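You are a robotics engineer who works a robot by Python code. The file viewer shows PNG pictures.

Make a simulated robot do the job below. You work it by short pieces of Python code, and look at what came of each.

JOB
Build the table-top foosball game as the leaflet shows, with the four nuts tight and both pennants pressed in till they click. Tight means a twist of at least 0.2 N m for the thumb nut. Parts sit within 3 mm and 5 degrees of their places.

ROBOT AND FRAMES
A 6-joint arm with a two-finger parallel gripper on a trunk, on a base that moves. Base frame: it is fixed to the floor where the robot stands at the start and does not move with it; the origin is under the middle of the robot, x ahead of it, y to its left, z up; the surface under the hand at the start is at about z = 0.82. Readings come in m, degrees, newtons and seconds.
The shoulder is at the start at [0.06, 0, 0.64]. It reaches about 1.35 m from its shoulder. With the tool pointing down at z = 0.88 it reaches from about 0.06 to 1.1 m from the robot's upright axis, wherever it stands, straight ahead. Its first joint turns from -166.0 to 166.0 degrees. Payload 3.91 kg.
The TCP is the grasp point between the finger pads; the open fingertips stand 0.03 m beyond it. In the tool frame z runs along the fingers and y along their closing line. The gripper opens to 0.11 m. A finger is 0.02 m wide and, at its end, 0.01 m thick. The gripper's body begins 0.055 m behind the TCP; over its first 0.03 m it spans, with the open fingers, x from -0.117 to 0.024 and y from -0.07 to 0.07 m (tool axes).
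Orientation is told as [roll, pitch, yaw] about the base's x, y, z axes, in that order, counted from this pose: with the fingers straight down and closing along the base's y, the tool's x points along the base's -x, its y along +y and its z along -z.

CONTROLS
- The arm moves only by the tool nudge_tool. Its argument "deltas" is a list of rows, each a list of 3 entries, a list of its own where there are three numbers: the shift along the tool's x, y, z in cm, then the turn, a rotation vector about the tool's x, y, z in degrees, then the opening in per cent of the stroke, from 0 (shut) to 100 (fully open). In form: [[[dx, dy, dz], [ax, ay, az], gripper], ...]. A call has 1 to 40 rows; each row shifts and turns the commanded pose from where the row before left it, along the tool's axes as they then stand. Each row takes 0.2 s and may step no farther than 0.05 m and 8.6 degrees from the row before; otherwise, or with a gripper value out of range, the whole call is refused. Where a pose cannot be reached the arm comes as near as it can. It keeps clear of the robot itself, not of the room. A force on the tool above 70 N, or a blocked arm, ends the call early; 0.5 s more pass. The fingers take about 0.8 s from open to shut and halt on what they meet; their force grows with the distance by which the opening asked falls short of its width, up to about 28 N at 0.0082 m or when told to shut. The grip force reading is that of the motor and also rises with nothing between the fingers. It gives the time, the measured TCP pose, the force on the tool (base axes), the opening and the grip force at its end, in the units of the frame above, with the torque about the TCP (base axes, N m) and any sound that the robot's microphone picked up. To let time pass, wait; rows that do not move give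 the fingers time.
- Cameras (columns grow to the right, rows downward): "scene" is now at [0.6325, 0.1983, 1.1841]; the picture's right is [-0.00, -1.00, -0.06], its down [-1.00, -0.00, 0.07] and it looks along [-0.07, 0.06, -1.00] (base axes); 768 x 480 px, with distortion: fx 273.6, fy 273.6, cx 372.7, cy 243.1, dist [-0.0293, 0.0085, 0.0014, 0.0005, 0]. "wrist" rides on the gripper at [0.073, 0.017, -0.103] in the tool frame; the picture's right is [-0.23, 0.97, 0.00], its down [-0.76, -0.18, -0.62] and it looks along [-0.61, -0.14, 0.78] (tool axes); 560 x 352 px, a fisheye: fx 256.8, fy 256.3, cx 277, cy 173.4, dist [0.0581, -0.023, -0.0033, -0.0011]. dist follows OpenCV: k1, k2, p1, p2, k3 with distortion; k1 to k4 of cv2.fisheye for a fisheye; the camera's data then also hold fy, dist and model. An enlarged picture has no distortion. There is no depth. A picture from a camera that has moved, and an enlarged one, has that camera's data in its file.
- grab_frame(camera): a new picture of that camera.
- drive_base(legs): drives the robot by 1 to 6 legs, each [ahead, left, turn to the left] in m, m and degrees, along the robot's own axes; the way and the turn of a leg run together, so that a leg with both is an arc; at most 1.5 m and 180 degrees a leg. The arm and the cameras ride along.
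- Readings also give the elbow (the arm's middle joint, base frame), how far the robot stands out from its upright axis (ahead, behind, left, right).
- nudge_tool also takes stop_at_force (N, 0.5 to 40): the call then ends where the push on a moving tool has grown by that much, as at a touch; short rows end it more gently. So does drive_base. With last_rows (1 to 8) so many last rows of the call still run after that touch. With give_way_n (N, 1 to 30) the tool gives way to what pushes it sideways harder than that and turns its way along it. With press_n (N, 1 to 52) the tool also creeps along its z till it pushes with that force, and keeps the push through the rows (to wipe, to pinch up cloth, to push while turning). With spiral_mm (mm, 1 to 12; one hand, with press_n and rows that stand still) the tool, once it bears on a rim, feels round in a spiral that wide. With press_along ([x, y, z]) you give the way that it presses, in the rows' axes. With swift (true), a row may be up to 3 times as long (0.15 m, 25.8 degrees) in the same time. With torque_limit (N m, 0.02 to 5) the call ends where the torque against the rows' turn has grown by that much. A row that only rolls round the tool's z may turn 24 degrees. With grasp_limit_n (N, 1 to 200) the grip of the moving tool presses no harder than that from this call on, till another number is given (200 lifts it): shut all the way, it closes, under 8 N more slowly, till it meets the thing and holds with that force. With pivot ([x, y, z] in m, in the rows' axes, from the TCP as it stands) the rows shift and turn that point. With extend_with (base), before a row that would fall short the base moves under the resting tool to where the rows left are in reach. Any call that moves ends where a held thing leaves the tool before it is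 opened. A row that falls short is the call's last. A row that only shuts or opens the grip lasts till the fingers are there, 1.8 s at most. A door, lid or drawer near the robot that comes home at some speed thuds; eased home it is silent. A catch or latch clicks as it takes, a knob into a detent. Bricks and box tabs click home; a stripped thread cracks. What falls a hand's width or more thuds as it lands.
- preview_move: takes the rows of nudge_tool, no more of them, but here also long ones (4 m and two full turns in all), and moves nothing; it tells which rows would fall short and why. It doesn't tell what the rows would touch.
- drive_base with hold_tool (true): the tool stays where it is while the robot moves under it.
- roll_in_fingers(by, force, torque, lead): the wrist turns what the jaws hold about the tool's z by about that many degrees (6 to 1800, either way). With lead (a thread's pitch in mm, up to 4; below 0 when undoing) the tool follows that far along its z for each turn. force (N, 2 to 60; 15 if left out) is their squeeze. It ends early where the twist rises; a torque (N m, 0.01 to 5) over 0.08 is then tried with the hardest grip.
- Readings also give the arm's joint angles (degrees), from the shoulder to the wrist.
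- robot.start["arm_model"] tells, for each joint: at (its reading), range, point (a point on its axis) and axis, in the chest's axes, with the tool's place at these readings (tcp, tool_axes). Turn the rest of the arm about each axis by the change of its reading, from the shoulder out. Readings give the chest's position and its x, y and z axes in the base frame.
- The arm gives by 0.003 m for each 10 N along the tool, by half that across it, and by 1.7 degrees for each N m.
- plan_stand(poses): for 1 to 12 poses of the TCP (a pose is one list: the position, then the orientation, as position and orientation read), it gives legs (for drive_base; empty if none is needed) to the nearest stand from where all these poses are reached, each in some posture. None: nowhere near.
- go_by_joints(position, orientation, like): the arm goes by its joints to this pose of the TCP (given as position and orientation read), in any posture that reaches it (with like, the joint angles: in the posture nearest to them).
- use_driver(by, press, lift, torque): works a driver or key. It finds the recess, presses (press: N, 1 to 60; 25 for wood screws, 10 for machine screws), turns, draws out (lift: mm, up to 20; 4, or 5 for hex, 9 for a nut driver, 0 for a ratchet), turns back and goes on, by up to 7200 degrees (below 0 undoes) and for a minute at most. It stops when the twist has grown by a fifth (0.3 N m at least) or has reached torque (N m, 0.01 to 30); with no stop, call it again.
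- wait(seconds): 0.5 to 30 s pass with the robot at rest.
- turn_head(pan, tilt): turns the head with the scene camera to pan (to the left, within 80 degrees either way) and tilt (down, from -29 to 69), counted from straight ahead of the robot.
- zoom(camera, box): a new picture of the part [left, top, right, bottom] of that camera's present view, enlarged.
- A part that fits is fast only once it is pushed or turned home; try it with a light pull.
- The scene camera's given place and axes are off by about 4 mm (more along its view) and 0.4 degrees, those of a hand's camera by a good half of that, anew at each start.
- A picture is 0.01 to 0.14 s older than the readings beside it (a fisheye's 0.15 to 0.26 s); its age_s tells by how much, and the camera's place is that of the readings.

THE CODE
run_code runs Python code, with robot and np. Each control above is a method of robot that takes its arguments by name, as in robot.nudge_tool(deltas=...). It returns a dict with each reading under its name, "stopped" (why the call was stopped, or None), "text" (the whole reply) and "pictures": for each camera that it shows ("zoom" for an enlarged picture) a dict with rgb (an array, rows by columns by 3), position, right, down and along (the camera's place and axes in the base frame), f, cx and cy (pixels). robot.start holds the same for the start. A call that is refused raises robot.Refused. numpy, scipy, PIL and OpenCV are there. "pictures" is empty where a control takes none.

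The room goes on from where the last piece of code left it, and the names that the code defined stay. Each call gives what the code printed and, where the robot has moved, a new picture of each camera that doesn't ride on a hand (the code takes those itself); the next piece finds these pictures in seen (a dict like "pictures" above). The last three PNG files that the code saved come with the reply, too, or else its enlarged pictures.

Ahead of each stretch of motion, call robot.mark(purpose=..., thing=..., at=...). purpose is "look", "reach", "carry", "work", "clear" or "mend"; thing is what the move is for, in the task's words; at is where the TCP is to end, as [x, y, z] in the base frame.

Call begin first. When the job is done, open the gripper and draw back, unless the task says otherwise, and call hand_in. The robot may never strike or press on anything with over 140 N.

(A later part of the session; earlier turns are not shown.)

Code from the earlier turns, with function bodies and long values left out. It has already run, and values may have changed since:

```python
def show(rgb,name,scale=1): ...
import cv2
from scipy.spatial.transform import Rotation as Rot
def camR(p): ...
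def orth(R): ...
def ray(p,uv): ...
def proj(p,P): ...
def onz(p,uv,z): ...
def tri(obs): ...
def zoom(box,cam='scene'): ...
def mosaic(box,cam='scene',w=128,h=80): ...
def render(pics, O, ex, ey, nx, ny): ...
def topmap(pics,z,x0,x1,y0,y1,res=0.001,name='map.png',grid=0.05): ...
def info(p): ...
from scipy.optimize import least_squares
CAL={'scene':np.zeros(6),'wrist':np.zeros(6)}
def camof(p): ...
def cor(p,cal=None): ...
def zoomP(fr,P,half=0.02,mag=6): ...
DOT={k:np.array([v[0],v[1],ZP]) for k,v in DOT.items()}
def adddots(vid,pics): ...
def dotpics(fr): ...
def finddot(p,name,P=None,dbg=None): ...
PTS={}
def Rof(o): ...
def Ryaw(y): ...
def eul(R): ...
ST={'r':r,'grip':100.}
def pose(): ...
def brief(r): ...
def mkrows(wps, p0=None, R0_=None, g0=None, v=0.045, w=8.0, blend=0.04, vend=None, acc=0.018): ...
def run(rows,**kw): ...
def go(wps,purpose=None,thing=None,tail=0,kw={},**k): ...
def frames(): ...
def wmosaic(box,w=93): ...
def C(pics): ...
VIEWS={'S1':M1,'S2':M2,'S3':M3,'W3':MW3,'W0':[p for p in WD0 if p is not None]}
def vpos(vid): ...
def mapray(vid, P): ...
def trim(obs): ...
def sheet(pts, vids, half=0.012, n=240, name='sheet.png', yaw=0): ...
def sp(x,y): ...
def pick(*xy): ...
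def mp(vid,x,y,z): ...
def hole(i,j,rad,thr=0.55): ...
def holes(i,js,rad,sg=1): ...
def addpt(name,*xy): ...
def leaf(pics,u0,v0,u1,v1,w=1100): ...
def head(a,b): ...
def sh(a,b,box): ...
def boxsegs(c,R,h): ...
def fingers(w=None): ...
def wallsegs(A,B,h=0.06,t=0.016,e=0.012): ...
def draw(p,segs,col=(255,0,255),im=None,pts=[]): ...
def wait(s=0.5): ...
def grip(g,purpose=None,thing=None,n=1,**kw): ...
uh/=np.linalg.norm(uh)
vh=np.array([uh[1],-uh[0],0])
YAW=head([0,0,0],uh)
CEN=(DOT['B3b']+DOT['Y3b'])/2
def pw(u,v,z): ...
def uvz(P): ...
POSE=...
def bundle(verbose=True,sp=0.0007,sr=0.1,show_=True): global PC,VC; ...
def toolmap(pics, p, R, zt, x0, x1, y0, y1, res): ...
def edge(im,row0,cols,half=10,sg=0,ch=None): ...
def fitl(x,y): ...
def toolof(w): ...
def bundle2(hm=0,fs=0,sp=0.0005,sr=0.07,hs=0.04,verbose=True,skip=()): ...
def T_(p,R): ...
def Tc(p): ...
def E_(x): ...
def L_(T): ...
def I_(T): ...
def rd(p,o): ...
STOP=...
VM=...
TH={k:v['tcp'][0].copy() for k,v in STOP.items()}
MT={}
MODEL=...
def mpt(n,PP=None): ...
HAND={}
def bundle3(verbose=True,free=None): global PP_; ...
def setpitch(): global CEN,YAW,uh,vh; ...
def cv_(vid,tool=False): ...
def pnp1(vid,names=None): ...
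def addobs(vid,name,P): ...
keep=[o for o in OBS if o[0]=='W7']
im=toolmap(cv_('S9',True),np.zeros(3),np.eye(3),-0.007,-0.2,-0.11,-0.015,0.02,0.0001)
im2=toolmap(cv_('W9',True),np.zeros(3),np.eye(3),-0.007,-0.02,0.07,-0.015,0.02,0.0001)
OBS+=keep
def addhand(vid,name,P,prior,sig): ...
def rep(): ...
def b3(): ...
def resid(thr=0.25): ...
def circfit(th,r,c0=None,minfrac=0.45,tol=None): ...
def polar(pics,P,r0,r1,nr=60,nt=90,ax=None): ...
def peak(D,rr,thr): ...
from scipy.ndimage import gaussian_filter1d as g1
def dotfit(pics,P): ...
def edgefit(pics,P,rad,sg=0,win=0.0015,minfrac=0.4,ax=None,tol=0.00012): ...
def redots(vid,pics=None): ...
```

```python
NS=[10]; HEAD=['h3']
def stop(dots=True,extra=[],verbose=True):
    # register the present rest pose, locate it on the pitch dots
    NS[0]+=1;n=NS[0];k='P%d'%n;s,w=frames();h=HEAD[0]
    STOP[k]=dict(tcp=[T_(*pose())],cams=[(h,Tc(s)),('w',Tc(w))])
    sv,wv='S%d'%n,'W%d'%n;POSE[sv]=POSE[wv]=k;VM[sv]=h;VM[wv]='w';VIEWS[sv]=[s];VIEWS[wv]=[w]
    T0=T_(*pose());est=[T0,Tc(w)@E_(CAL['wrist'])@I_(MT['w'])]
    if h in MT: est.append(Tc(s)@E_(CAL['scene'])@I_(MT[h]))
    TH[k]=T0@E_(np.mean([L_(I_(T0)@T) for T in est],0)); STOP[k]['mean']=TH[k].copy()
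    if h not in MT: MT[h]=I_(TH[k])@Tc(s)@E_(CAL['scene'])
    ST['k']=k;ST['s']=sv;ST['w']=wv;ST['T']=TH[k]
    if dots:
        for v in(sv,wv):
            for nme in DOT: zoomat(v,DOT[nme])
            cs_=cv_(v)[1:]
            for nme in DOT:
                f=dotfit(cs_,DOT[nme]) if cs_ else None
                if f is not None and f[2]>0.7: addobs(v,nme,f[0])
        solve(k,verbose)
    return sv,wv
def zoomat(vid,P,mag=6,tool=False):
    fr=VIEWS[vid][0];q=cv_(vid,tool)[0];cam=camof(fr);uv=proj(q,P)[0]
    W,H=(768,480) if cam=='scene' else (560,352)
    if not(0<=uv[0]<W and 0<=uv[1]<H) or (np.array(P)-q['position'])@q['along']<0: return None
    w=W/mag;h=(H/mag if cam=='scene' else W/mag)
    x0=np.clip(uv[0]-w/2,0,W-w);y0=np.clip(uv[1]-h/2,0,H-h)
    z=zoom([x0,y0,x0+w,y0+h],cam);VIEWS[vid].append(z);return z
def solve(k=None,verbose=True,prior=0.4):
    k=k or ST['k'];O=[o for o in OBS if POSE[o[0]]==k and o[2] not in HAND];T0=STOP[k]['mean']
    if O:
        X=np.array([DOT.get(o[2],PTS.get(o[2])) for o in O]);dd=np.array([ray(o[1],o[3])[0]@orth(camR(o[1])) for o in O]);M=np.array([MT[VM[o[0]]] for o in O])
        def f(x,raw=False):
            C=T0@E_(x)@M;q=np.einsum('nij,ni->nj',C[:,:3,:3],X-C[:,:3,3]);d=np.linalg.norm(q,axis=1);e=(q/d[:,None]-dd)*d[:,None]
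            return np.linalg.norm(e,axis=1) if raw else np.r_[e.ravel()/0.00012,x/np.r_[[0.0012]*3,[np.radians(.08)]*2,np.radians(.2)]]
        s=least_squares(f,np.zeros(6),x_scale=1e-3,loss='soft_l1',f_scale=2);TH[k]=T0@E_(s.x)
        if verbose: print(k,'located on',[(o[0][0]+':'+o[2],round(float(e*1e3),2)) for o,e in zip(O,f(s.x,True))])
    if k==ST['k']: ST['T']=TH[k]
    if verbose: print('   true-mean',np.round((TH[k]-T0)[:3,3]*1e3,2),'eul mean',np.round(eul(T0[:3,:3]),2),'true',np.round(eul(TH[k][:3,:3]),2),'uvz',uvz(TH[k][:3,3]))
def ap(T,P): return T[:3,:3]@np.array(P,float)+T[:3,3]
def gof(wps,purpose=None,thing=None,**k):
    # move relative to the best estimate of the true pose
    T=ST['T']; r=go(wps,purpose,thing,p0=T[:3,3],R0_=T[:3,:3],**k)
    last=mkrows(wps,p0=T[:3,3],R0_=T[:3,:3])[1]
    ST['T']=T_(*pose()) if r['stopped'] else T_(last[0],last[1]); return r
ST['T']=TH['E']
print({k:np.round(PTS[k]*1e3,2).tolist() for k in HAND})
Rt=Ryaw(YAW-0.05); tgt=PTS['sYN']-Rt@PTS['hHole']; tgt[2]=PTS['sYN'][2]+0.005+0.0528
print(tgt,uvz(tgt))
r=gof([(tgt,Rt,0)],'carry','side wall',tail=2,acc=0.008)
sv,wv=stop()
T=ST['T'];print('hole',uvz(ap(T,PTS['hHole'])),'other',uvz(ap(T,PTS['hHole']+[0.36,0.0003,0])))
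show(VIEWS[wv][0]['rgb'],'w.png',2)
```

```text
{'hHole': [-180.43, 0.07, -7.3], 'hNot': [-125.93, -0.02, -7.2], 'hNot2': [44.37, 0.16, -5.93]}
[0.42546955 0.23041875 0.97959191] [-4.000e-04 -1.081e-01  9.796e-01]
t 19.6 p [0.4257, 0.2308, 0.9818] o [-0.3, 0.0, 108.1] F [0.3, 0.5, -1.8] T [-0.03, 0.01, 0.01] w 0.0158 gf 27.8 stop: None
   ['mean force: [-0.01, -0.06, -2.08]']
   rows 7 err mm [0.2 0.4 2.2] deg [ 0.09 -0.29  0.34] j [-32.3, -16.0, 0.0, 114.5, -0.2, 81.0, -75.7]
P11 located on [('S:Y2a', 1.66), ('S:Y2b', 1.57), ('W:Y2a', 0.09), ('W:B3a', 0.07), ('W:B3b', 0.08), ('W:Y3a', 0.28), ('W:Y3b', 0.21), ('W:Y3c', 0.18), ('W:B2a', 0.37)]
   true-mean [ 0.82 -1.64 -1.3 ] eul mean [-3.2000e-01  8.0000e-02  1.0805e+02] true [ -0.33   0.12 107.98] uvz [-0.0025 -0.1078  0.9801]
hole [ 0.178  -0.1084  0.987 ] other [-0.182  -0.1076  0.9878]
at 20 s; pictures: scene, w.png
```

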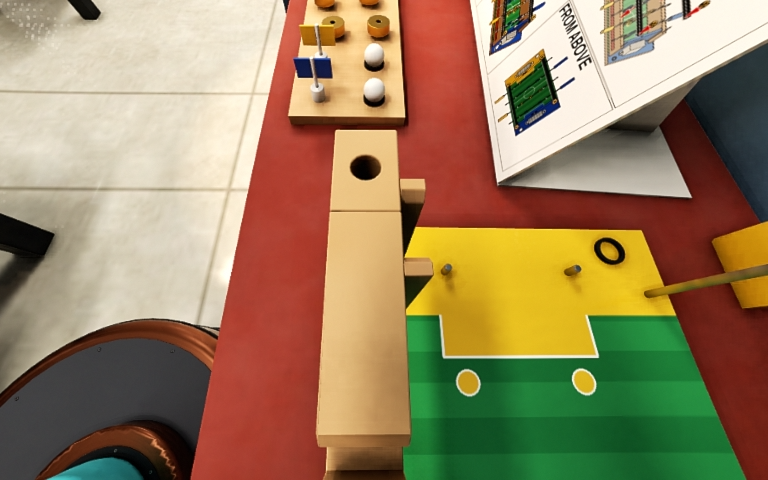

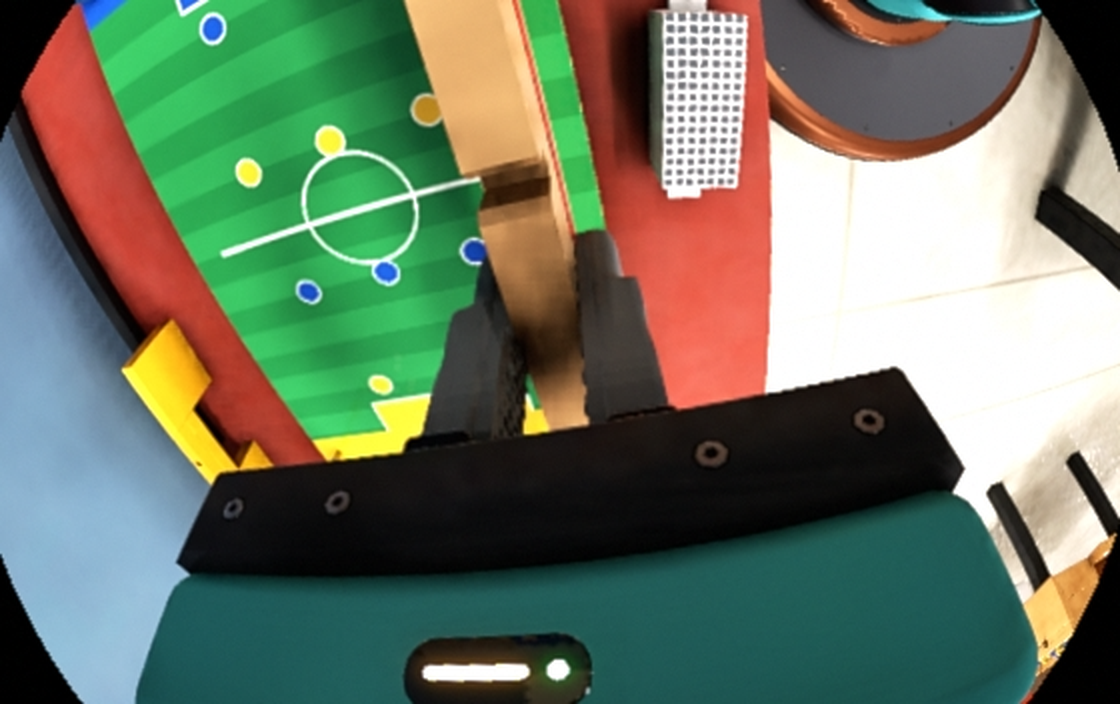

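```python
old=(sv,wv)
wait()
sv,wv=stop()
for a,b in zip(old,(sv,wv)):
    for o in OBS:
        if o[0]==a:
            m=[x for x in OBS if x[0]==b and x[2]==o[2]]
            if m: print(a,o[2],np.round((ray(m[0][1],m[0][3])[0]@orth(camR(m[0][1]))-ray(o[1],o[3])[0]@orth(camR(o[1])))*250,2))
show(np.zeros((8,8,3),np.uint8),'n.png')
```

```text
t 20.1 p [0.4257, 0.2309, 0.9818] o [-0.3, 0.0, 108.1] F [-0.7, -0.6, -1.3] T [0.0, 0.0, -0.01] w 0.0158 gf 28.1 stop: None
   ['mean force: [0.27, 0.24, -2.01]']
P12 located on [('S:Y2a', 0.97), ('S:Y2b', 0.97), ('W:Y2a', 0.13), ('W:B3a', 0.06), ('W:B3b', 0.12), ('W:Y3a', 0.26), ('W:Y3b', 0.26), ('W:Y3c', 0.17), ('W:B2a', 0.32)]
   true-mean [ 0.56 -0.99 -0.99] eul mean [-3.2000e-01  7.0000e-02  1.0806e+02] true [-3.2000e-01  9.0000e-02  1.0802e+02] uvz [-0.0017 -0.1077  0.9804]
S11 Y2a [-0.05  0.25 -0.09]
S11 Y2b [-0.05  0.31 -0.14]
W11 Y2a [-0.28 -0.68 -0.05]
W11 B3a [-0.21 -0.73 -0.19]
W11 B3b [-0.22 -0.81 -0.2 ]
W11 Y3a [-0.13 -0.75 -0.38]
W11 Y3b [-0.13 -0.73 -0.39]
W11 Y3c [-0.12 -0.82 -0.45]
W11 B2a [ 0.   -0.65 -0.54]
at 20 s; pictures: scene, n.png
```

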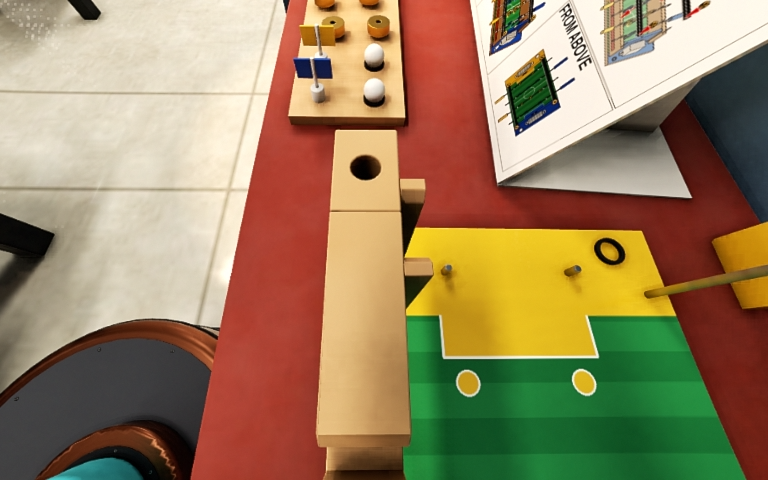

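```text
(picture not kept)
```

```python
def cmpv(old,new):
    for a,b in zip(old,new):
        d=[]
        for o in OBS:
            if o[0]==a:
                m=[x for x in OBS if x[0]==b and x[2]==o[2]]
                if m: d.append((ray(m[0][1],m[0][3])[0]@orth(camR(m[0][1]))-ray(o[1],o[3])[0]@orth(camR(o[1])))*250)
        print(a,b,np.round(np.mean(d,0),2))
old=(sv,wv); wait(); sv,wv=stop(); cmpv(old,(sv,wv))
show(np.zeros((8,8,3),np.uint8),'n.png')
```

```text
t 20.6 p [0.4257, 0.2309, 0.9818] o [-0.3, 0.0, 108.1] F [-0.4, 0.1, -2.8] T [0.0, 0.0, 0.02] w 0.0158 gf 27.9 stop: None
   ['mean force: [-0.13, 0.2, -2.21]']
P13 located on [('S:Y2a', 0.96), ('S:Y2b', 0.96), ('W:Y2a', 0.12), ('W:B3a', 0.07), ('W:B3b', 0.12), ('W:Y3a', 0.27), ('W:Y3b', 0.23), ('W:Y3c', 0.18), ('W:B2a', 0.32)]
   true-mean [ 0.55 -0.99 -1.  ] eul mean [-3.2000e-01  7.0000e-02  1.0806e+02] true [-3.1000e-01  1.0000e-01  1.0802e+02] uvz [-0.0017 -0.1078  0.9804]
S12 S13 [ 0.02 -0.02  0.  ]
W12 W13 [-0.01  0.02  0.  ]
at 21 s; pictures: scene, n.png
```

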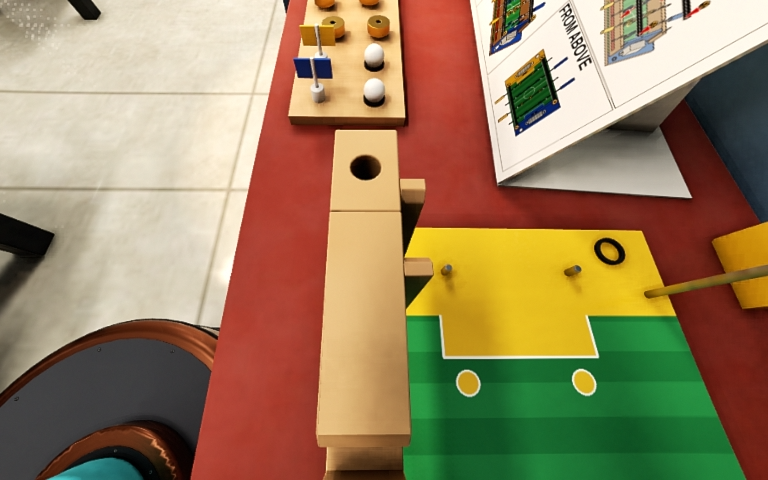

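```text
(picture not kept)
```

```python
def drop(k):
    OBS[:]=[o for o in OBS if POSE[o[0]]!=k]; STOP.pop(k)
drop('P11');drop('P12')
POSE['W9']='Es';STOP['Es']=dict(tcp=[],cams=[]);TH['Es']=TH['E'].copy()
VIEWS[sv]+=mosaic([280,0,768,420])
ring=[pw(0.222,0.088,CEN[2]+0.003),pw(-0.222,-0.088,CEN[2]+0.003)]
peg=[pw(0.198,0.049,CEN[2]+0.014),pw(0.198,-0.049,CEN[2]+0.014),pw(-0.198,0.049,CEN[2]+0.014),pw(-0.198,-0.049,CEN[2]+0.014)]
sheet([ring[0],peg[0],peg[1],ring[1],peg[2],peg[3]],['S1','S2','S3','W3','S9',sv],half=0.016,n=200,yaw=YAW-90)
```

```text
at 21 s; pictures: sheet.png
```

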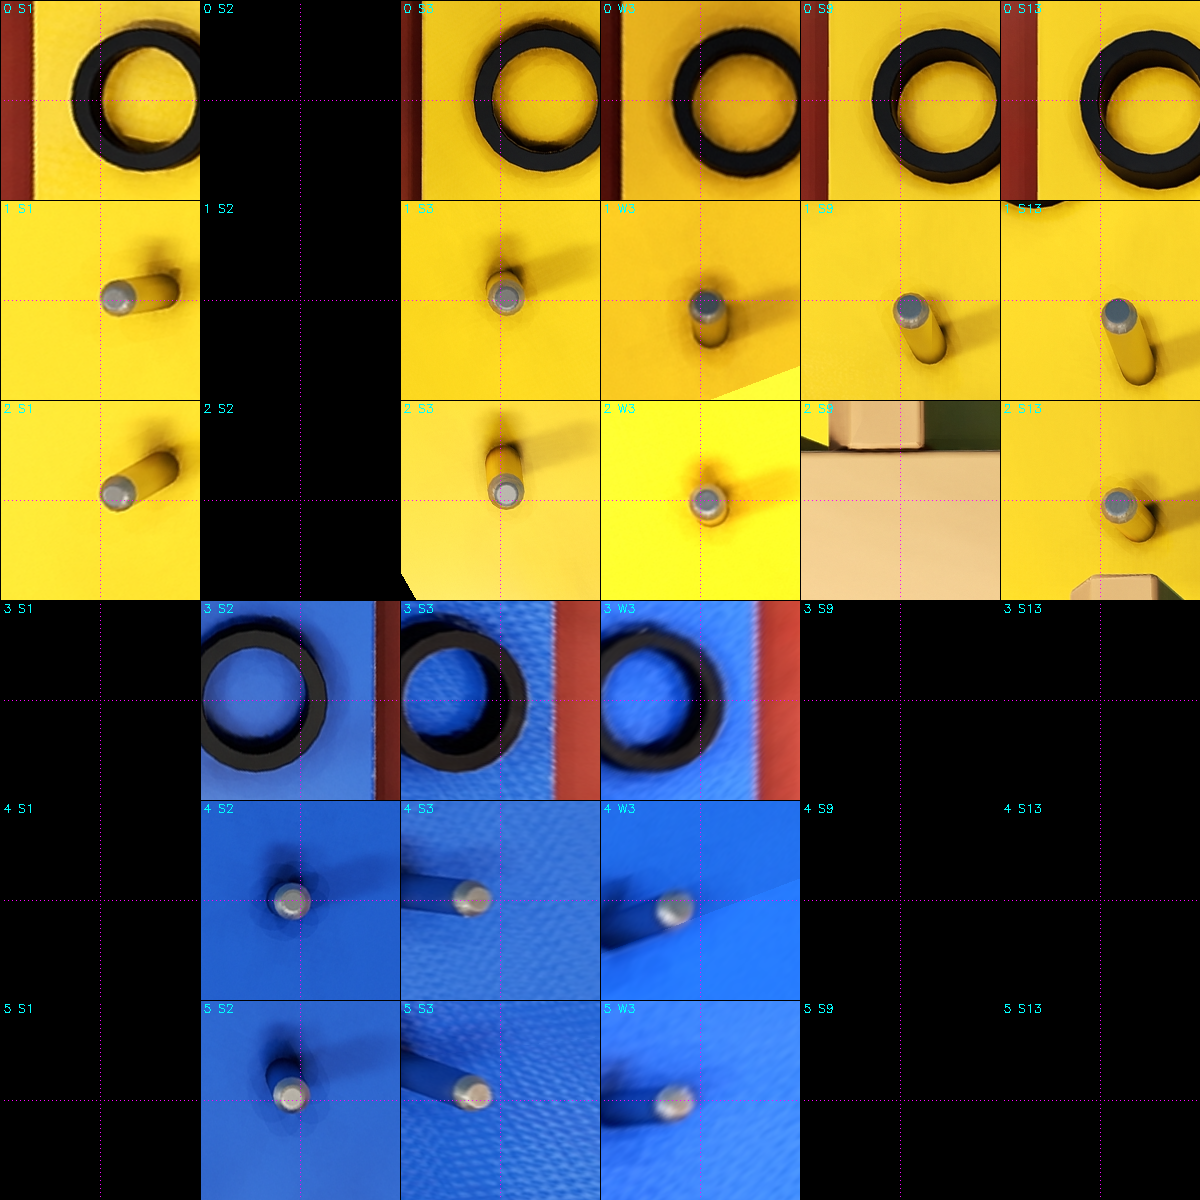

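```python
def autopt(name,P,rad,vids,sg=0,win=0.0012,starts=None):
    obs=[]
    for j,v in enumerate(vids):
        f=edgefit(cv_(v),P if starts is None else starts[j],rad,sg,win)
        if f is None: print(name,v,'none'); continue
        obs.append((v,f[0])); addobs(v,name,f[0]); print(name,v,round(f[1]*1e3,2),round(f[2],2),end=' | ')
    if len(obs)>1 and name not in MODEL: X,e=trim(obs); PTS[name]=X; print(np.round(X,4),uvz(X),e)
    else: print()
addpt('pYF',(117,298),(506,297),(706,305),(909,309),(1118,312))
addpt('pYN',(116,494),(506,494),(706,501),(1117,503))
addpt('pBF',(292,902),(476,899),(679,908)); addpt('pBN',(291,1097),(476,1095),(679,1102))
print([uvz(PTS[k]) for k in('pYF','pYN','pBF','pBN')])
for n in('nut0','nut1'): autopt(n,PTS[n],0.0034,[sv],1)
f=edgefit(cv_(sv,True),PTS['hHole'],0.0036,1);print(f); addobs(sv,'hHole',f[0])
SG=np.r_[[0.0006]*3,[np.radians(0.08)]*3]
b3(); resid(0.2); print({k:np.round(PTS[k]*1e3,2).tolist() for k in HAND})
T=ST['T']=TH['P13'];print('hole',uvz(ap(T,PTS['hHole'])),'other',uvz(ap(T,PTS['hHole']+[0.36,0.0003,0])))
print([uvz(PTS[k]) for k in('pYF','pYN','pBF','pBN')])
im=toolmap(cv_(sv,True),np.zeros(3),np.eye(3),-0.0072,-0.2,-0.11,-0.015,0.02,0.0001);show(im,'t.png')
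```

```text
[0.5148, 0.4663, 0.8509] [0.12, 0.06, 0.33, 0.45, 0.93]
[0.4215, 0.4363, 0.8511] [0.18, 0.22, 0.41, 0.76]
[0.6349, 0.0912, 0.851] [0.08, 0.14, 0.07]
[0.5417, 0.0615, 0.8513] [0.04, 0.01, 0.05]
[array([0.1969, 0.0491, 0.8509]), array([ 0.1968, -0.0489,  0.8511]), array([-0.1971,  0.0487,  0.851 ]), array([-0.1968, -0.0491,  0.8513])]
nut0 S13 none

nut1 S13 none

(array([-1.80412653e-01,  8.69555880e-05, -7.29624965e-03]), np.float64(0.0036591992445228288), np.float64(0.9555555555555556), np.float64(5.3101808938305344e-05))
cost 69.9 dof 239 pitch [0.528  0.2638 0.8388] 107.772 0.0823 sd [0.26 0.29 0.61]
scene [-0.08  1.04 -6.91] [ 0.228  0.565 -0.069]
wrist [ 1.75 -1.62 -0.4 ] [ 0.152 -0.067 -0.191]
h1 [-93.36  56.79 -63.22] sd [0.58 0.53 0.58] [0.066 0.073 0.065]
h2 [-100.81  -55.29  -62.9 ] sd [0.45 0.46 0.55] [0.06  0.061 0.061]
w [  74.14   17.97 -102.86] sd [0.33 0.56 0.58] [0.074 0.068 0.063]
h3 [-138.76   -0.83  -60.75] sd [0.18 0.4  0.61] [0.057 0.062 0.053]
{'S1': 0.56, 'S13': 0.21, 'S2': 0.28, 'S3': 0.16, 'S4': 0.57, 'S5': 0.36, 'S7': 0.01, 'S9': 0.11, 'W0': 0.35, 'W13': 0.29, 'W3': 0.42, 'W4': 0.06, 'W7': 0.17, 'W9': 0.06}
D true-read [-1.77 -0.05  0.4 ] [ 1.0000e-01 -0.0000e+00  1.0806e+02]
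E true-read [-0.53 -0.51 -0.7 ] [1.1000e-01 2.0000e-02 1.0805e+02]
   A [0.23 0.6  0.73] [-0.05 -0.03 -0.11]
   B [0.26 0.25 0.96] [ 0.03 -0.07  0.02]
   C [ 0.11  0.3  -0.54] [0.05 0.16 0.02]
   D [-1.77 -0.05  0.4 ] [-0.09 -0.03  0.06]
   E [-0.53 -0.51 -0.7 ] [-0.02 -0.    0.05]
   P13 [-0.19 -0.97 -0.6 ] [-0.07 -0.01 -0.05]
S2 sBF [ 0.21 -0.14  0.12] f 1571.7 uv [293. 101.] d [-0.61 -0.26  0.75]
S1 LwB [ 0.25 -0.45  0.22] f 1611.9 uv [176. 100.] d [-0.35  0.26  0.9 ]
W3 LwB [-0.26 -0.22  0.24] f 926.4 uv [466. 431.] d [ 0.7  -0.06  0.71]
S4 LwB [-0.35  0.01 -0.45] f 1580.6 uv [123. 327.] d [-0.73 -0.39  0.55]
S5 LwB [ 0.36 -0.01  0.  ] f 1636.2 uv [259. 294.] d [-0.01  0.15  0.99]
S1 nut0 [-0.37  0.09 -0.11] f 1611.9 uv [469. 262.] d [-0.18  0.35  0.92]
W3 nut0 [ 0.21  0.06 -0.15] f 926.4 uv [337. 128.] d [ 0.62 -0.3   0.73]
S1 nut1 [-0.32  0.24 -0.17] f 1611.9 uv [506. 400.] d [-0.16  0.42  0.89]
W3 nut1 [ 0.09 -0.19 -0.2 ] f 707.6 uv [338. 373.] d [ 0.65 -0.38  0.66]
W0 Y2a [-0.3  -0.17  0.05] f 1038.8 uv [457. 195.] d [ 0.43 -0.51  0.75]
W0 Y3a [ 0.21 -0.06 -0.05] f 1236.2 uv [253. 361.] d [ 0.15 -0.36  0.92]
W0 Y3c [ 0.21 -0.04 -0.03] f 1188.5 uv [273. 145.] d [ 0.02 -0.56  0.83]
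W0 B2a [0.22 0.01 0.01] f 1345.8 uv [280. 349.] d [-0.03 -0.31  0.95]
W0 B2b [0.24 0.05 0.06] f 1345.8 uv [129. 107.] d [-0.13 -0.44  0.89]
W3 B3c [-0.05 -0.15 -0.15] f 781.4 uv [540. 143.] d [-0.33 -0.61  0.72]
S13 Y2b [-0.19  0.06  0.04] f 1596.9 uv [382. 236.] d [0.3  0.44 0.85]
W13 Y2a [-0.27  0.03 -0.1 ] f 1342.6 uv [304. 278.] d [-0.33  0.07  0.94]
W13 B3a [-0.21  0.04 -0.1 ] f 1319.3 uv [ 77. 352.] d [-0.45 -0.1   0.88]
W3 pBN [-0.02  0.16  0.18] f 318.0 uv [197. 270.] d [-0.68 -0.58  0.45]
{'hHole': [-180.09, 0.1, -7.24], 'hNot': [-126.34, 0.04, -7.19], 'hNot2': [45.74, 0.1, -6.36]}
hole [ 0.1791 -0.1089  0.9882] other [-0.1809 -0.1075  0.9887]
[array([0.1971, 0.0491, 0.8502]), array([ 0.197 , -0.049 ,  0.8505]), array([-0.1971,  0.0488,  0.8503]), array([-0.197 , -0.0492,  0.8504])]
at 21 s; pictures: t.png
```

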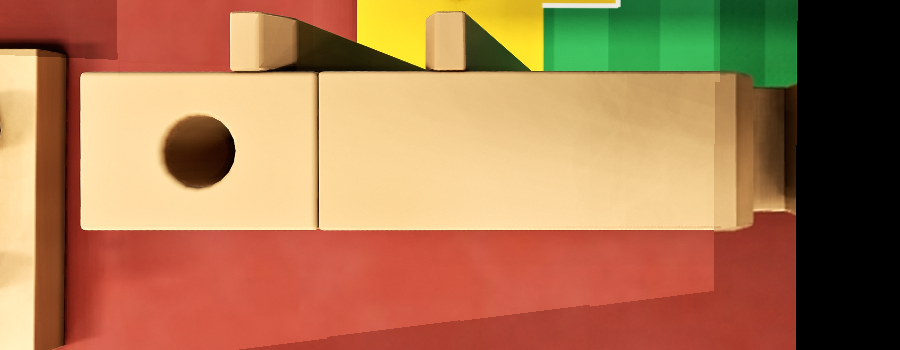

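```python
T=ST['T']; Rt=Ryaw(YAW-0.03)
c=pw(0,-0.108,0); hz=CEN[2]+0.06
tg=np.r_[c[:2],hz]-Rt@np.array([0,0.0002,-0.0068]); print(tg,T[:3,3])
r=gof([([tg[0],tg[1],T[2,3]-0.003],Rt,0),([tg[0],tg[1],tg[2]-0.002],Rt,0)],'carry','side wall',blend=0.001,v=0.005,acc=0.002,kw=dict(stop_at_force=5))
```

```text
[0.42530161 0.23089087 0.89202359] [0.42551298 0.2299311  0.98120323]
t 25.0 p [0.4261, 0.2322, 0.9008] o [-0.3, 0.0, 107.7] F [0.6, -0.7, -2.5] T [-0.01, 0.0, 0.03] w 0.0158 gf 28.0 stop: stopped in row 19: the force on the tool changed by as much as was asked; the commanded pose now lies on the row's line, as far along as the tool got
   ["stopped in row 19: the force on the tool changed by as much as was asked; the commanded pose now lies on the row's line, as far along as the tool got"]
   rows 21 err mm [ 0.8  1.3 10.8] deg [ 0.09 -0.29 -0.04] j [-32.5, -14.8, 0.0, 122.0, -0.2, 72.5, -75.0]
at 25 s; pictures: scene
```

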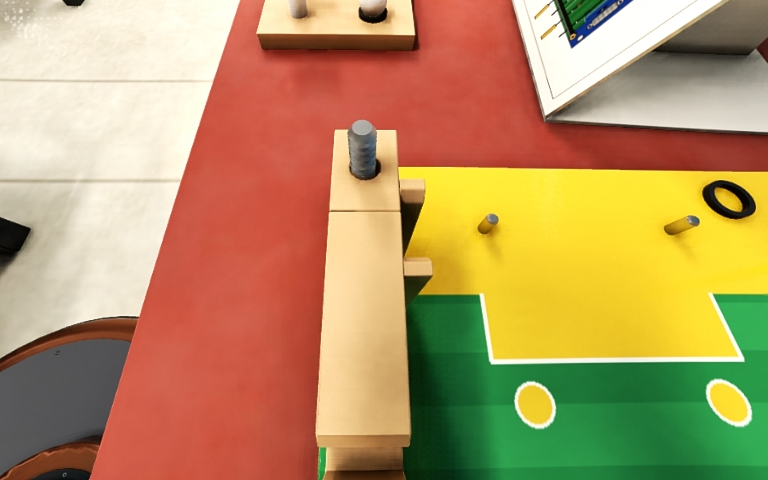

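```python
def dz(d,step=0.003,g=None,purpose=None,thing=None,tail=0,**kw):
    # straight along world vertical (d<0 is down)
    p,R=pose(); n=max(int(np.ceil(abs(d)/step)),1); g=ST['grip'] if g is None else g
    if purpose: robot.mark(purpose=purpose,thing=thing,at=(p+[0,0,d]).round(4).tolist())
    return run([[[0,0,-d*100/n],[0,0,0],g]]*n+[[[0,0,0],[0,0,0],g]]*tail,**kw)
r=dz(-0.0105,0.002,purpose='carry',thing='side wall',stop_at_force=10)
r=wait()
sv,wv=stop()
show(VIEWS[wv][0]['rgb'],'w.png',2)
```

```text
t 26.5 p [0.4257, 0.2312, 0.8928] o [-0.4, 0.2, 107.7] F [1.4, -4.3, -0.6] T [0.03, -0.01, 0.03] w 0.0158 gf 27.4 stop: None
t 27.0 p [0.4257, 0.2321, 0.8927] o [-0.3, 0.1, 107.6] F [1.4, -5.2, -0.3] T [0.01, 0.03, 0.08] w 0.0158 gf 28.3 stop: None
   ['mean force: [0.86, -4.57, -0.24]']
P14 located on [('S:Y2b', 0.13), ('W:B3a', 0.08), ('W:B3b', 0.1), ('W:Y3a', 0.11), ('W:Y3b', 0.07), ('W:Y3c', 0.14), ('W:B2a', 0.05), ('W:B2b', 0.09)]
   true-mean [ 0.26 -0.36  0.03] eul mean [-2.7000e-01  7.0000e-02  1.0762e+02] true [ -0.2    0.12 107.67] uvz [ 3.000e-04 -1.077e-01  8.927e-01]
at 27 s; pictures: scene, w.png
```

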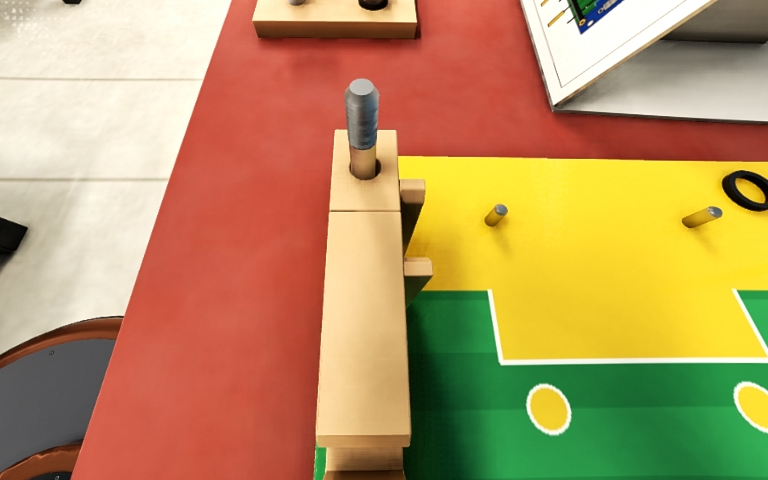

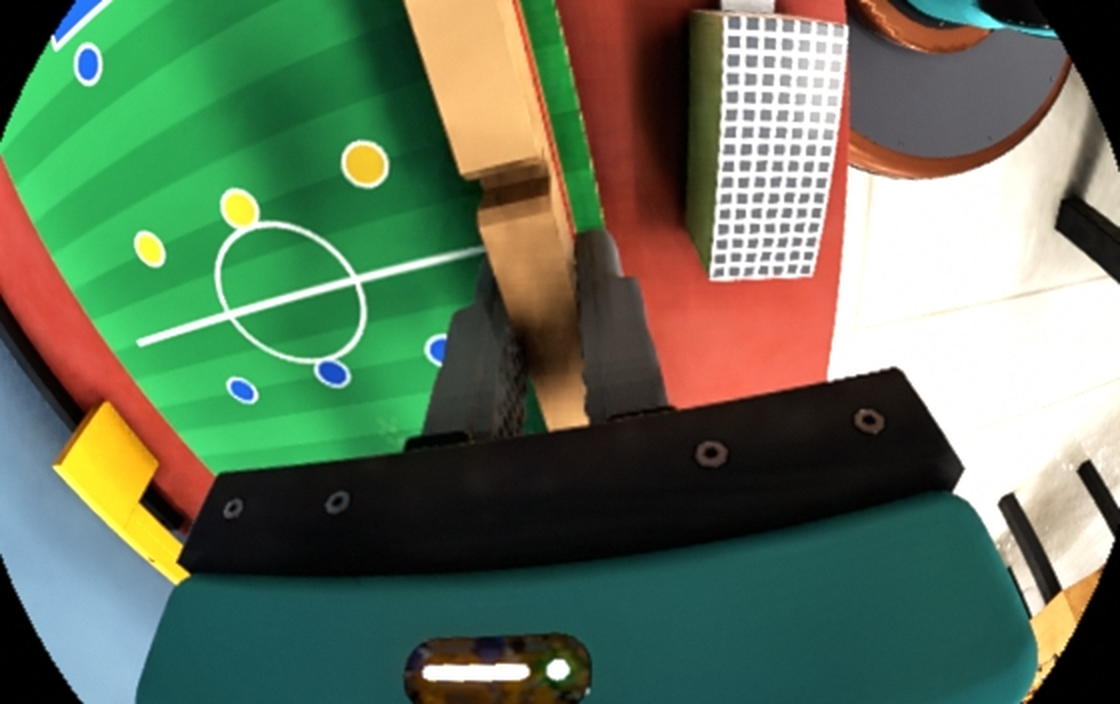

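```python
ZT_=CEN[2]-0.018
def pmap(vids,z,u0,u1,v0,v1,res=0.0005,name='map.png',grid=0.02,save=True):
    # pitch-aligned map: +u to the left, +v up
    nx=int(round((u1-u0)/res));ny=int(round((v1-v0)/res));pics=sum([cv_(v) for v in vids],[])
    im=render(pics,pw(u1,v1,z),-uh*res,-vh*res,nx,ny).copy()
    if grid:
        for v in np.arange(np.ceil(v0/grid)*grid,v1,grid):
            j=int(round((v1-v)/res)); im[j:j+1,::5]=255; cv2.putText(im,'%.3f'%v,(2,j-2),0,0.38,(255,255,255),1)
        for u in np.arange(np.ceil(u0/grid)*grid,u1,grid):
            i=int(round((u1-u)/res)); im[::5,i:i+1]=255; cv2.putText(im,'%.3f'%u,(i+2,12),0,0.38,(255,255,255),1)
    if save: show(im,name)
    return im
_=pmap(['S2'],ZT_+0.06,-0.66,-0.24,-0.22,0.25,0.0004,'m1.png',0.04)
_=pmap(['S3'],ZT_+0.06,-0.66,-0.24,-0.22,0.25,0.0005,'m2.png',0.04)
```

```text
at 27 s; pictures: m1.png, m2.png
```

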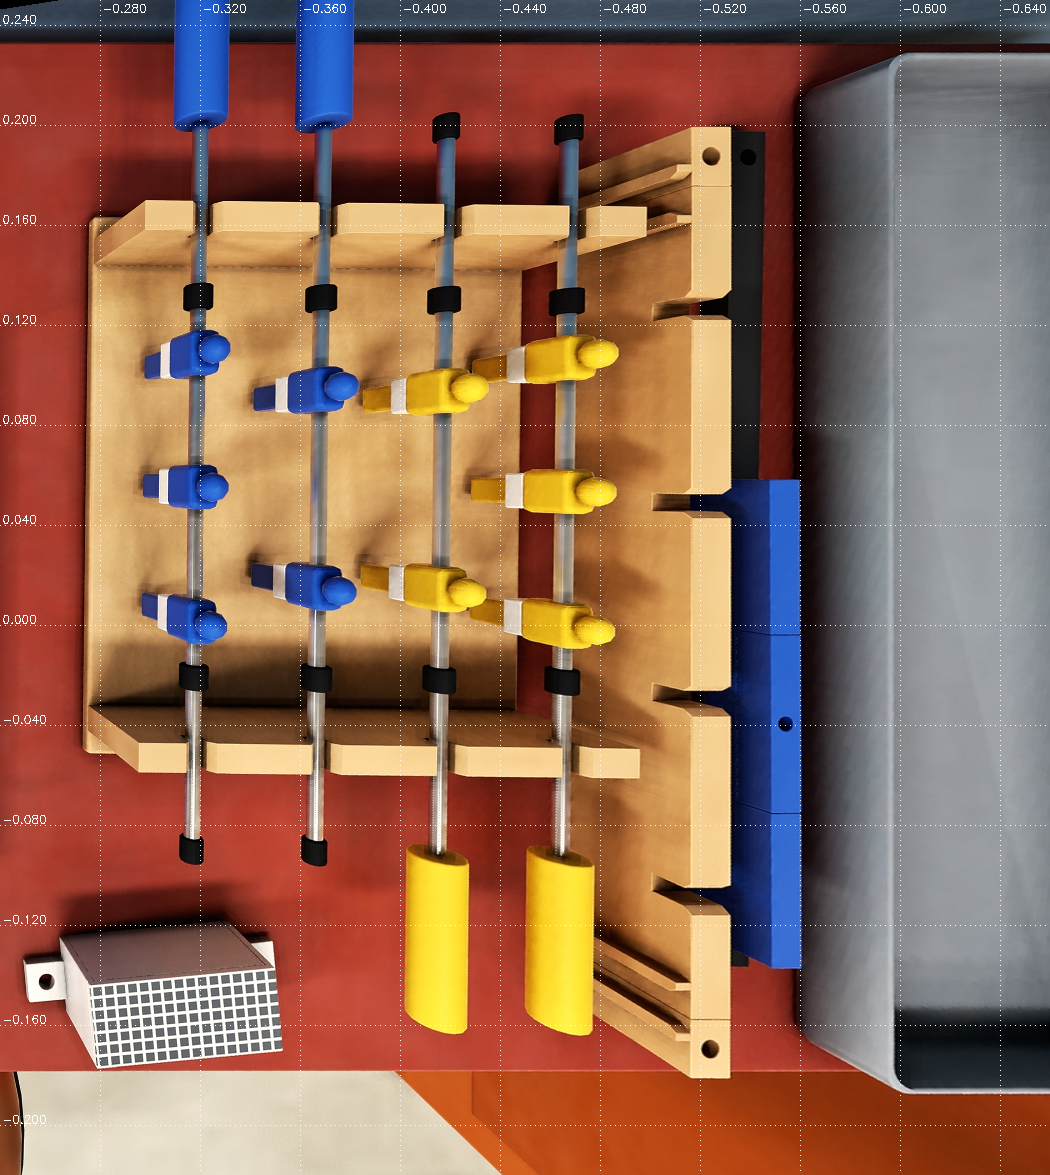

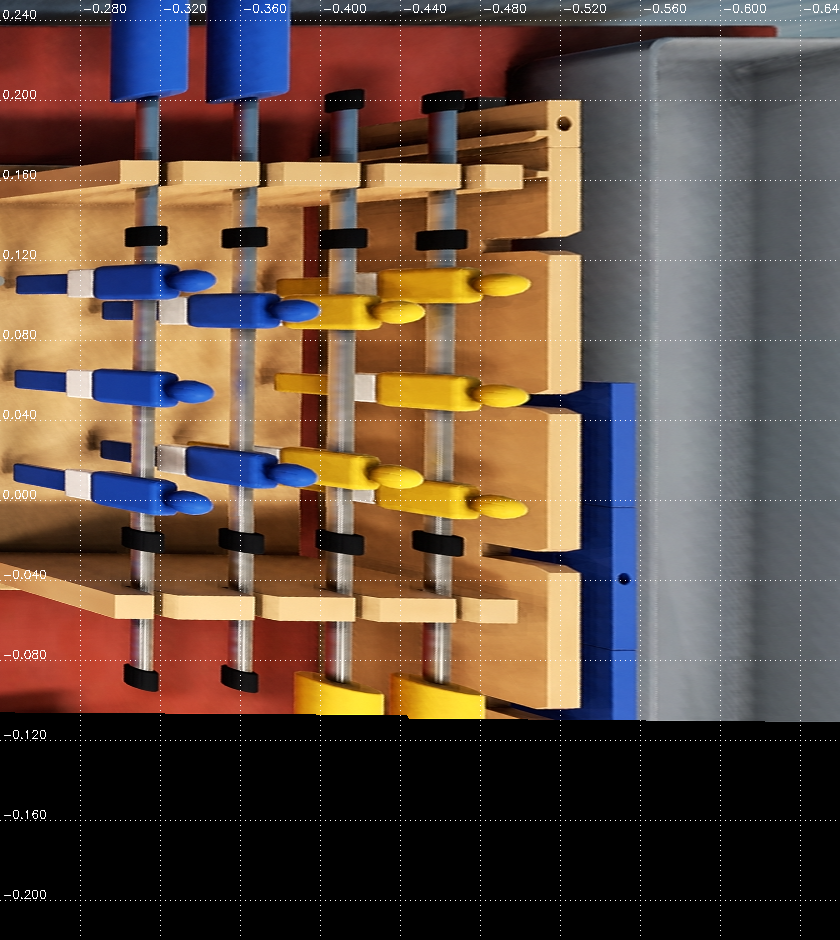

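```python
sv14,wv14=sv,wv
VIEWS[sv]+=[z for z in [] ]
for P in(PTS['pYN'],PTS['pYF'],PTS['sYN']): zoomat(sv,P)
VIEWS[wv]+=wmosaic([330,0,450,160])
r=grip(33,'clear','side wall')
def turn(pan,tilt,name,thing):
    robot.mark(purpose='look',thing=thing,at=ST['r']['position'])
    r=robot.turn_head(pan=pan,tilt=tilt); ST['r']=r; brief(r); HEAD[0]=name
turn(0,5,'h4','side wall')
sv,wv=stop()
show(VIEWS[wv][0]['rgb'],'w.png',2)
```

```text
t 28.4 p [0.4257, 0.2323, 0.8929] o [-0.3, 0.1, 107.6] F [0.6, 0.8, 0.2] T [0.0, -0.02, -0.06] w 0.036 gf 0.0 stop: None
   ['mean force: [0.12, -0.58, -1.54]']
t 29.7 p [0.4257, 0.2321, 0.8928] o [-0.3, 0.1, 107.6] F [0.8, 0.7, -0.7] T [0.0, 0.01, -0.02] w 0.036 gf 0.0 stop: None
P15 located on [('S:Y2b', 0.38), ('S:B3b', 0.63), ('S:B3c', 0.59), ('W:B3a', 0.52), ('W:B3b', 0.45), ('W:Y3a', 0.21), ('W:Y3b', 0.17), ('W:Y3c', 0.16), ('W:B2a', 0.15), ('W:B2b', 0.13)]
   true-mean [ 0.33 -0.32  0.53] eul mean [-2.6000e-01  6.0000e-02  1.0763e+02] true [ 5.0000e-02 -3.0000e-02  1.0753e+02] uvz [ 4.000e-04 -1.074e-01  8.933e-01]
at 30 s; pictures: scene, w.png
```

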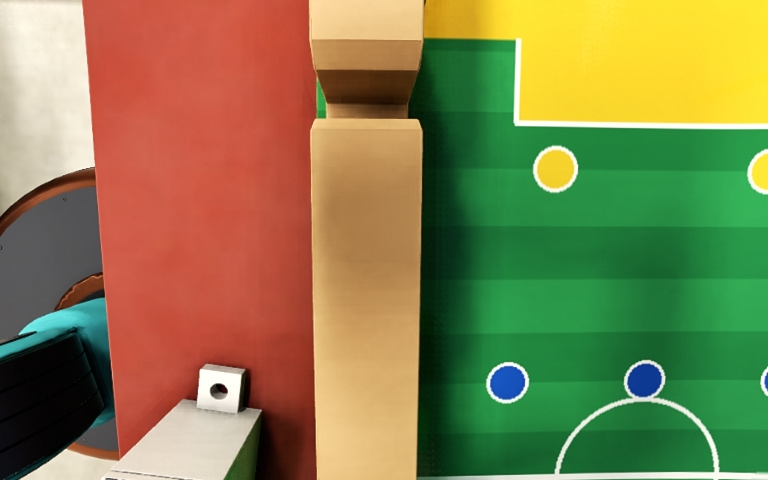

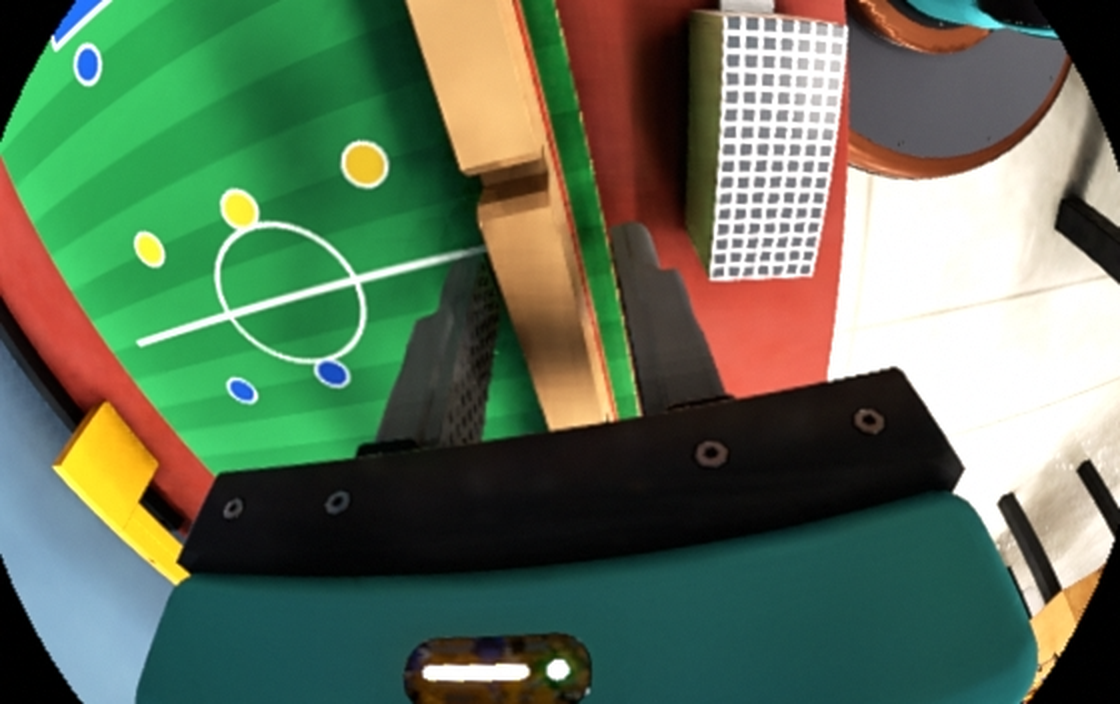

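```python
VIEWS[sv]+=mosaic([90,340,300,480]); VIEWS[wv]+=wmosaic([330,0,450,160]); sv15,wv15=sv,wv
addobs(sv14,'pYN',edgefit(cv_(sv14),PTS['pYN'],0.00175,0,0.001,0.3)[0])
b3()
ST['T']=TH['P15']
T=ST['T'];p=T[:3,3]
r=gof([([p[0],p[1],1.0],None,33),(pw(-0.527,0.075,1.03),YAW-90,33)],'reach','side wall',blend=0.05)
wait(); sv,wv=stop()
VIEWS[sv]+=mosaic([100,0,668,480]); VIEWS[wv]+=wmosaic([60,0,500,230]); sv16,wv16=sv,wv
show(VIEWS[wv][0]['rgb'],'w.png',2)
```

```text
cost 79.9 dof 295 pitch [0.5279 0.2639 0.8388] 107.753 0.0823 sd [0.22 0.27 0.56]
scene [ 0.13  1.1  -6.88] [ 0.221  0.55  -0.054]
wrist [ 1.36 -1.47 -0.39] [ 0.185 -0.01  -0.15 ]
h1 [-93.27  57.03 -63.29] sd [0.57 0.52 0.54] [0.064 0.072 0.063]
h2 [-100.65  -55.13  -62.97] sd [0.42 0.42 0.53] [0.057 0.058 0.057]
w [  74.26   17.76 -102.92] sd [0.26 0.48 0.52] [0.055 0.058 0.052]
h3 [-138.69   -0.81  -60.54] sd [0.17 0.37 0.55] [0.05  0.057 0.049]
h4 [-101.22   -0.87  -43.89] sd [0.28 0.4  0.64] [0.097 0.1   0.083]
{'S1': 0.6, 'S13': 0.21, 'S14': 0.04, 'S15': 0.03, 'S2': 0.33, 'S3': 0.19, 'S4': 0.68, 'S5': 0.35, 'S7': 0.01, 'S9': 0.12, 'W0': 0.3, 'W13': 0.27, 'W14': 0.17, 'W15': 0.19, 'W3': 0.41, 'W4': 0.07, 'W7': 0.14, 'W9': 0.06}
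   A [0.29 0.39 0.66] [-0.07 -0.02 -0.12]
   B [0.54 0.29 0.99] [ 0.02 -0.09  0.02]
   C [ 0.3   0.37 -0.5 ] [0.04 0.14 0.01]
   D [-1.69  0.13  0.47] [-0.09 -0.04  0.06]
   E [-0.48 -0.29 -0.48] [-0.01 -0.01  0.05]
   P13 [-0.16 -0.72 -0.46] [-0.06 -0.02 -0.07]
   P14 [-0.47 -0.56 -0.17] [-0.01  0.02  0.04]
   P15 [-0.58 -0.6  -0.17] [-0.    0.08  0.03]
t 34.4 p [0.7601, -0.2118, 1.0258] o [0.1, 0.1, 17.8] F [-0.3, -0.2, -0.4] T [-0.01, 0.03, -0.02] w 0.036 gf 0.0 stop: None
   rows 17 err mm [ 0.1  3.3 -4.2] deg [0.06 0.13 0.05] j [16.9, 13.0, 0.0, 79.0, 0.0, 87.9, -34.6]
t 34.9 p [0.7602, -0.2116, 1.0259] o [0.1, 0.1, 17.8] F [0.4, 0.6, 0.5] T [0.0, -0.02, 0.0] w 0.036 gf 0.0 stop: None
   ['mean force: [0.0, 0.24, -0.09]']
P16 located on [('W:B2a', 0.01)]
   true-mean [-0.23  0.55  0.79] eul mean [ 0.16  0.08 17.79] true [ 0.2   0.08 17.79] uvz [-0.5227  0.0768  1.0264]
at 35 s; pictures: scene, w.png
```

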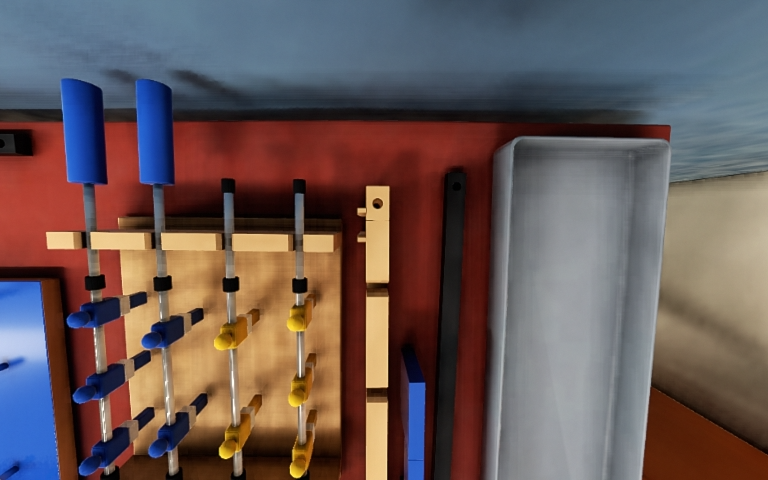

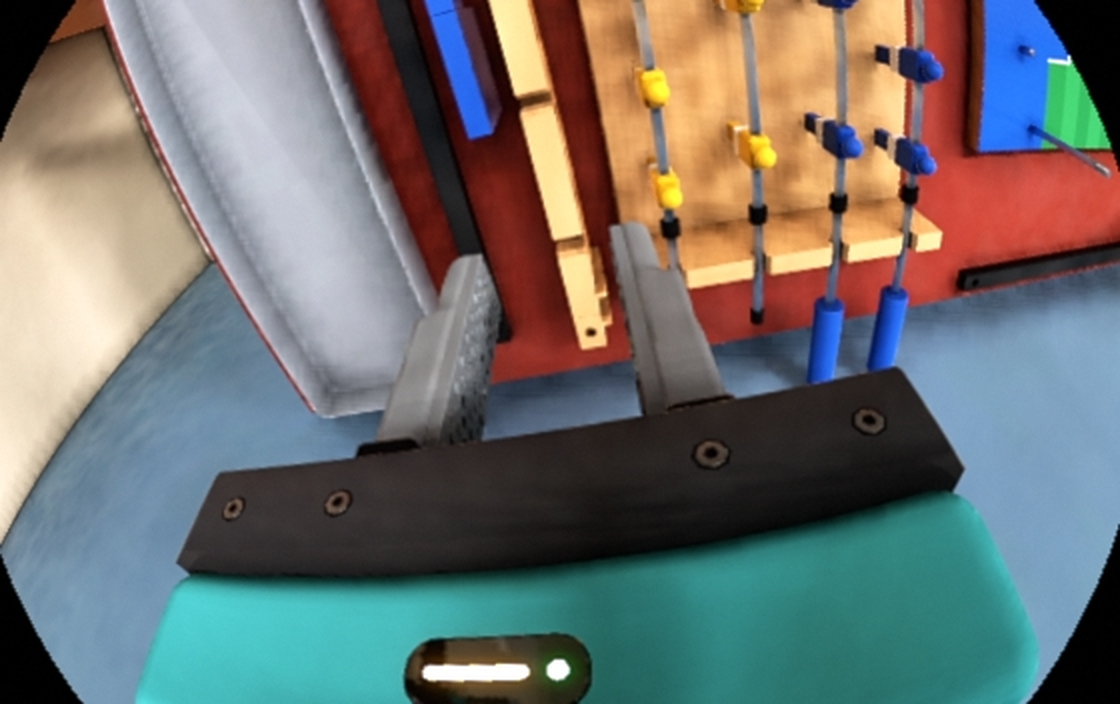

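```python
z=ZT_+0.06
a=pmap([sv16],z,-0.62,-0.44,-0.02,0.22,0.0003,grid=0.02,save=False); b=pmap([wv16],z,-0.62,-0.44,-0.02,0.22,0.0003,grid=0.02,save=False)
show(np.hstack([a,b]),'m1.png')
autopt('RwF',pw(-0.526,0.188,z),0.00366,[sv16,wv16,'S2'],1,0.0025)
```

```text
RwF S16 3.65 0.81 | RwF W16 3.64 0.97 | RwF S2 3.64 0.93 | [ 0.8688 -0.1802  0.8786] [-0.5269  0.1893  0.8786] [1.5, 1.57, 0.78]
at 35 s; pictures: m1.png
```

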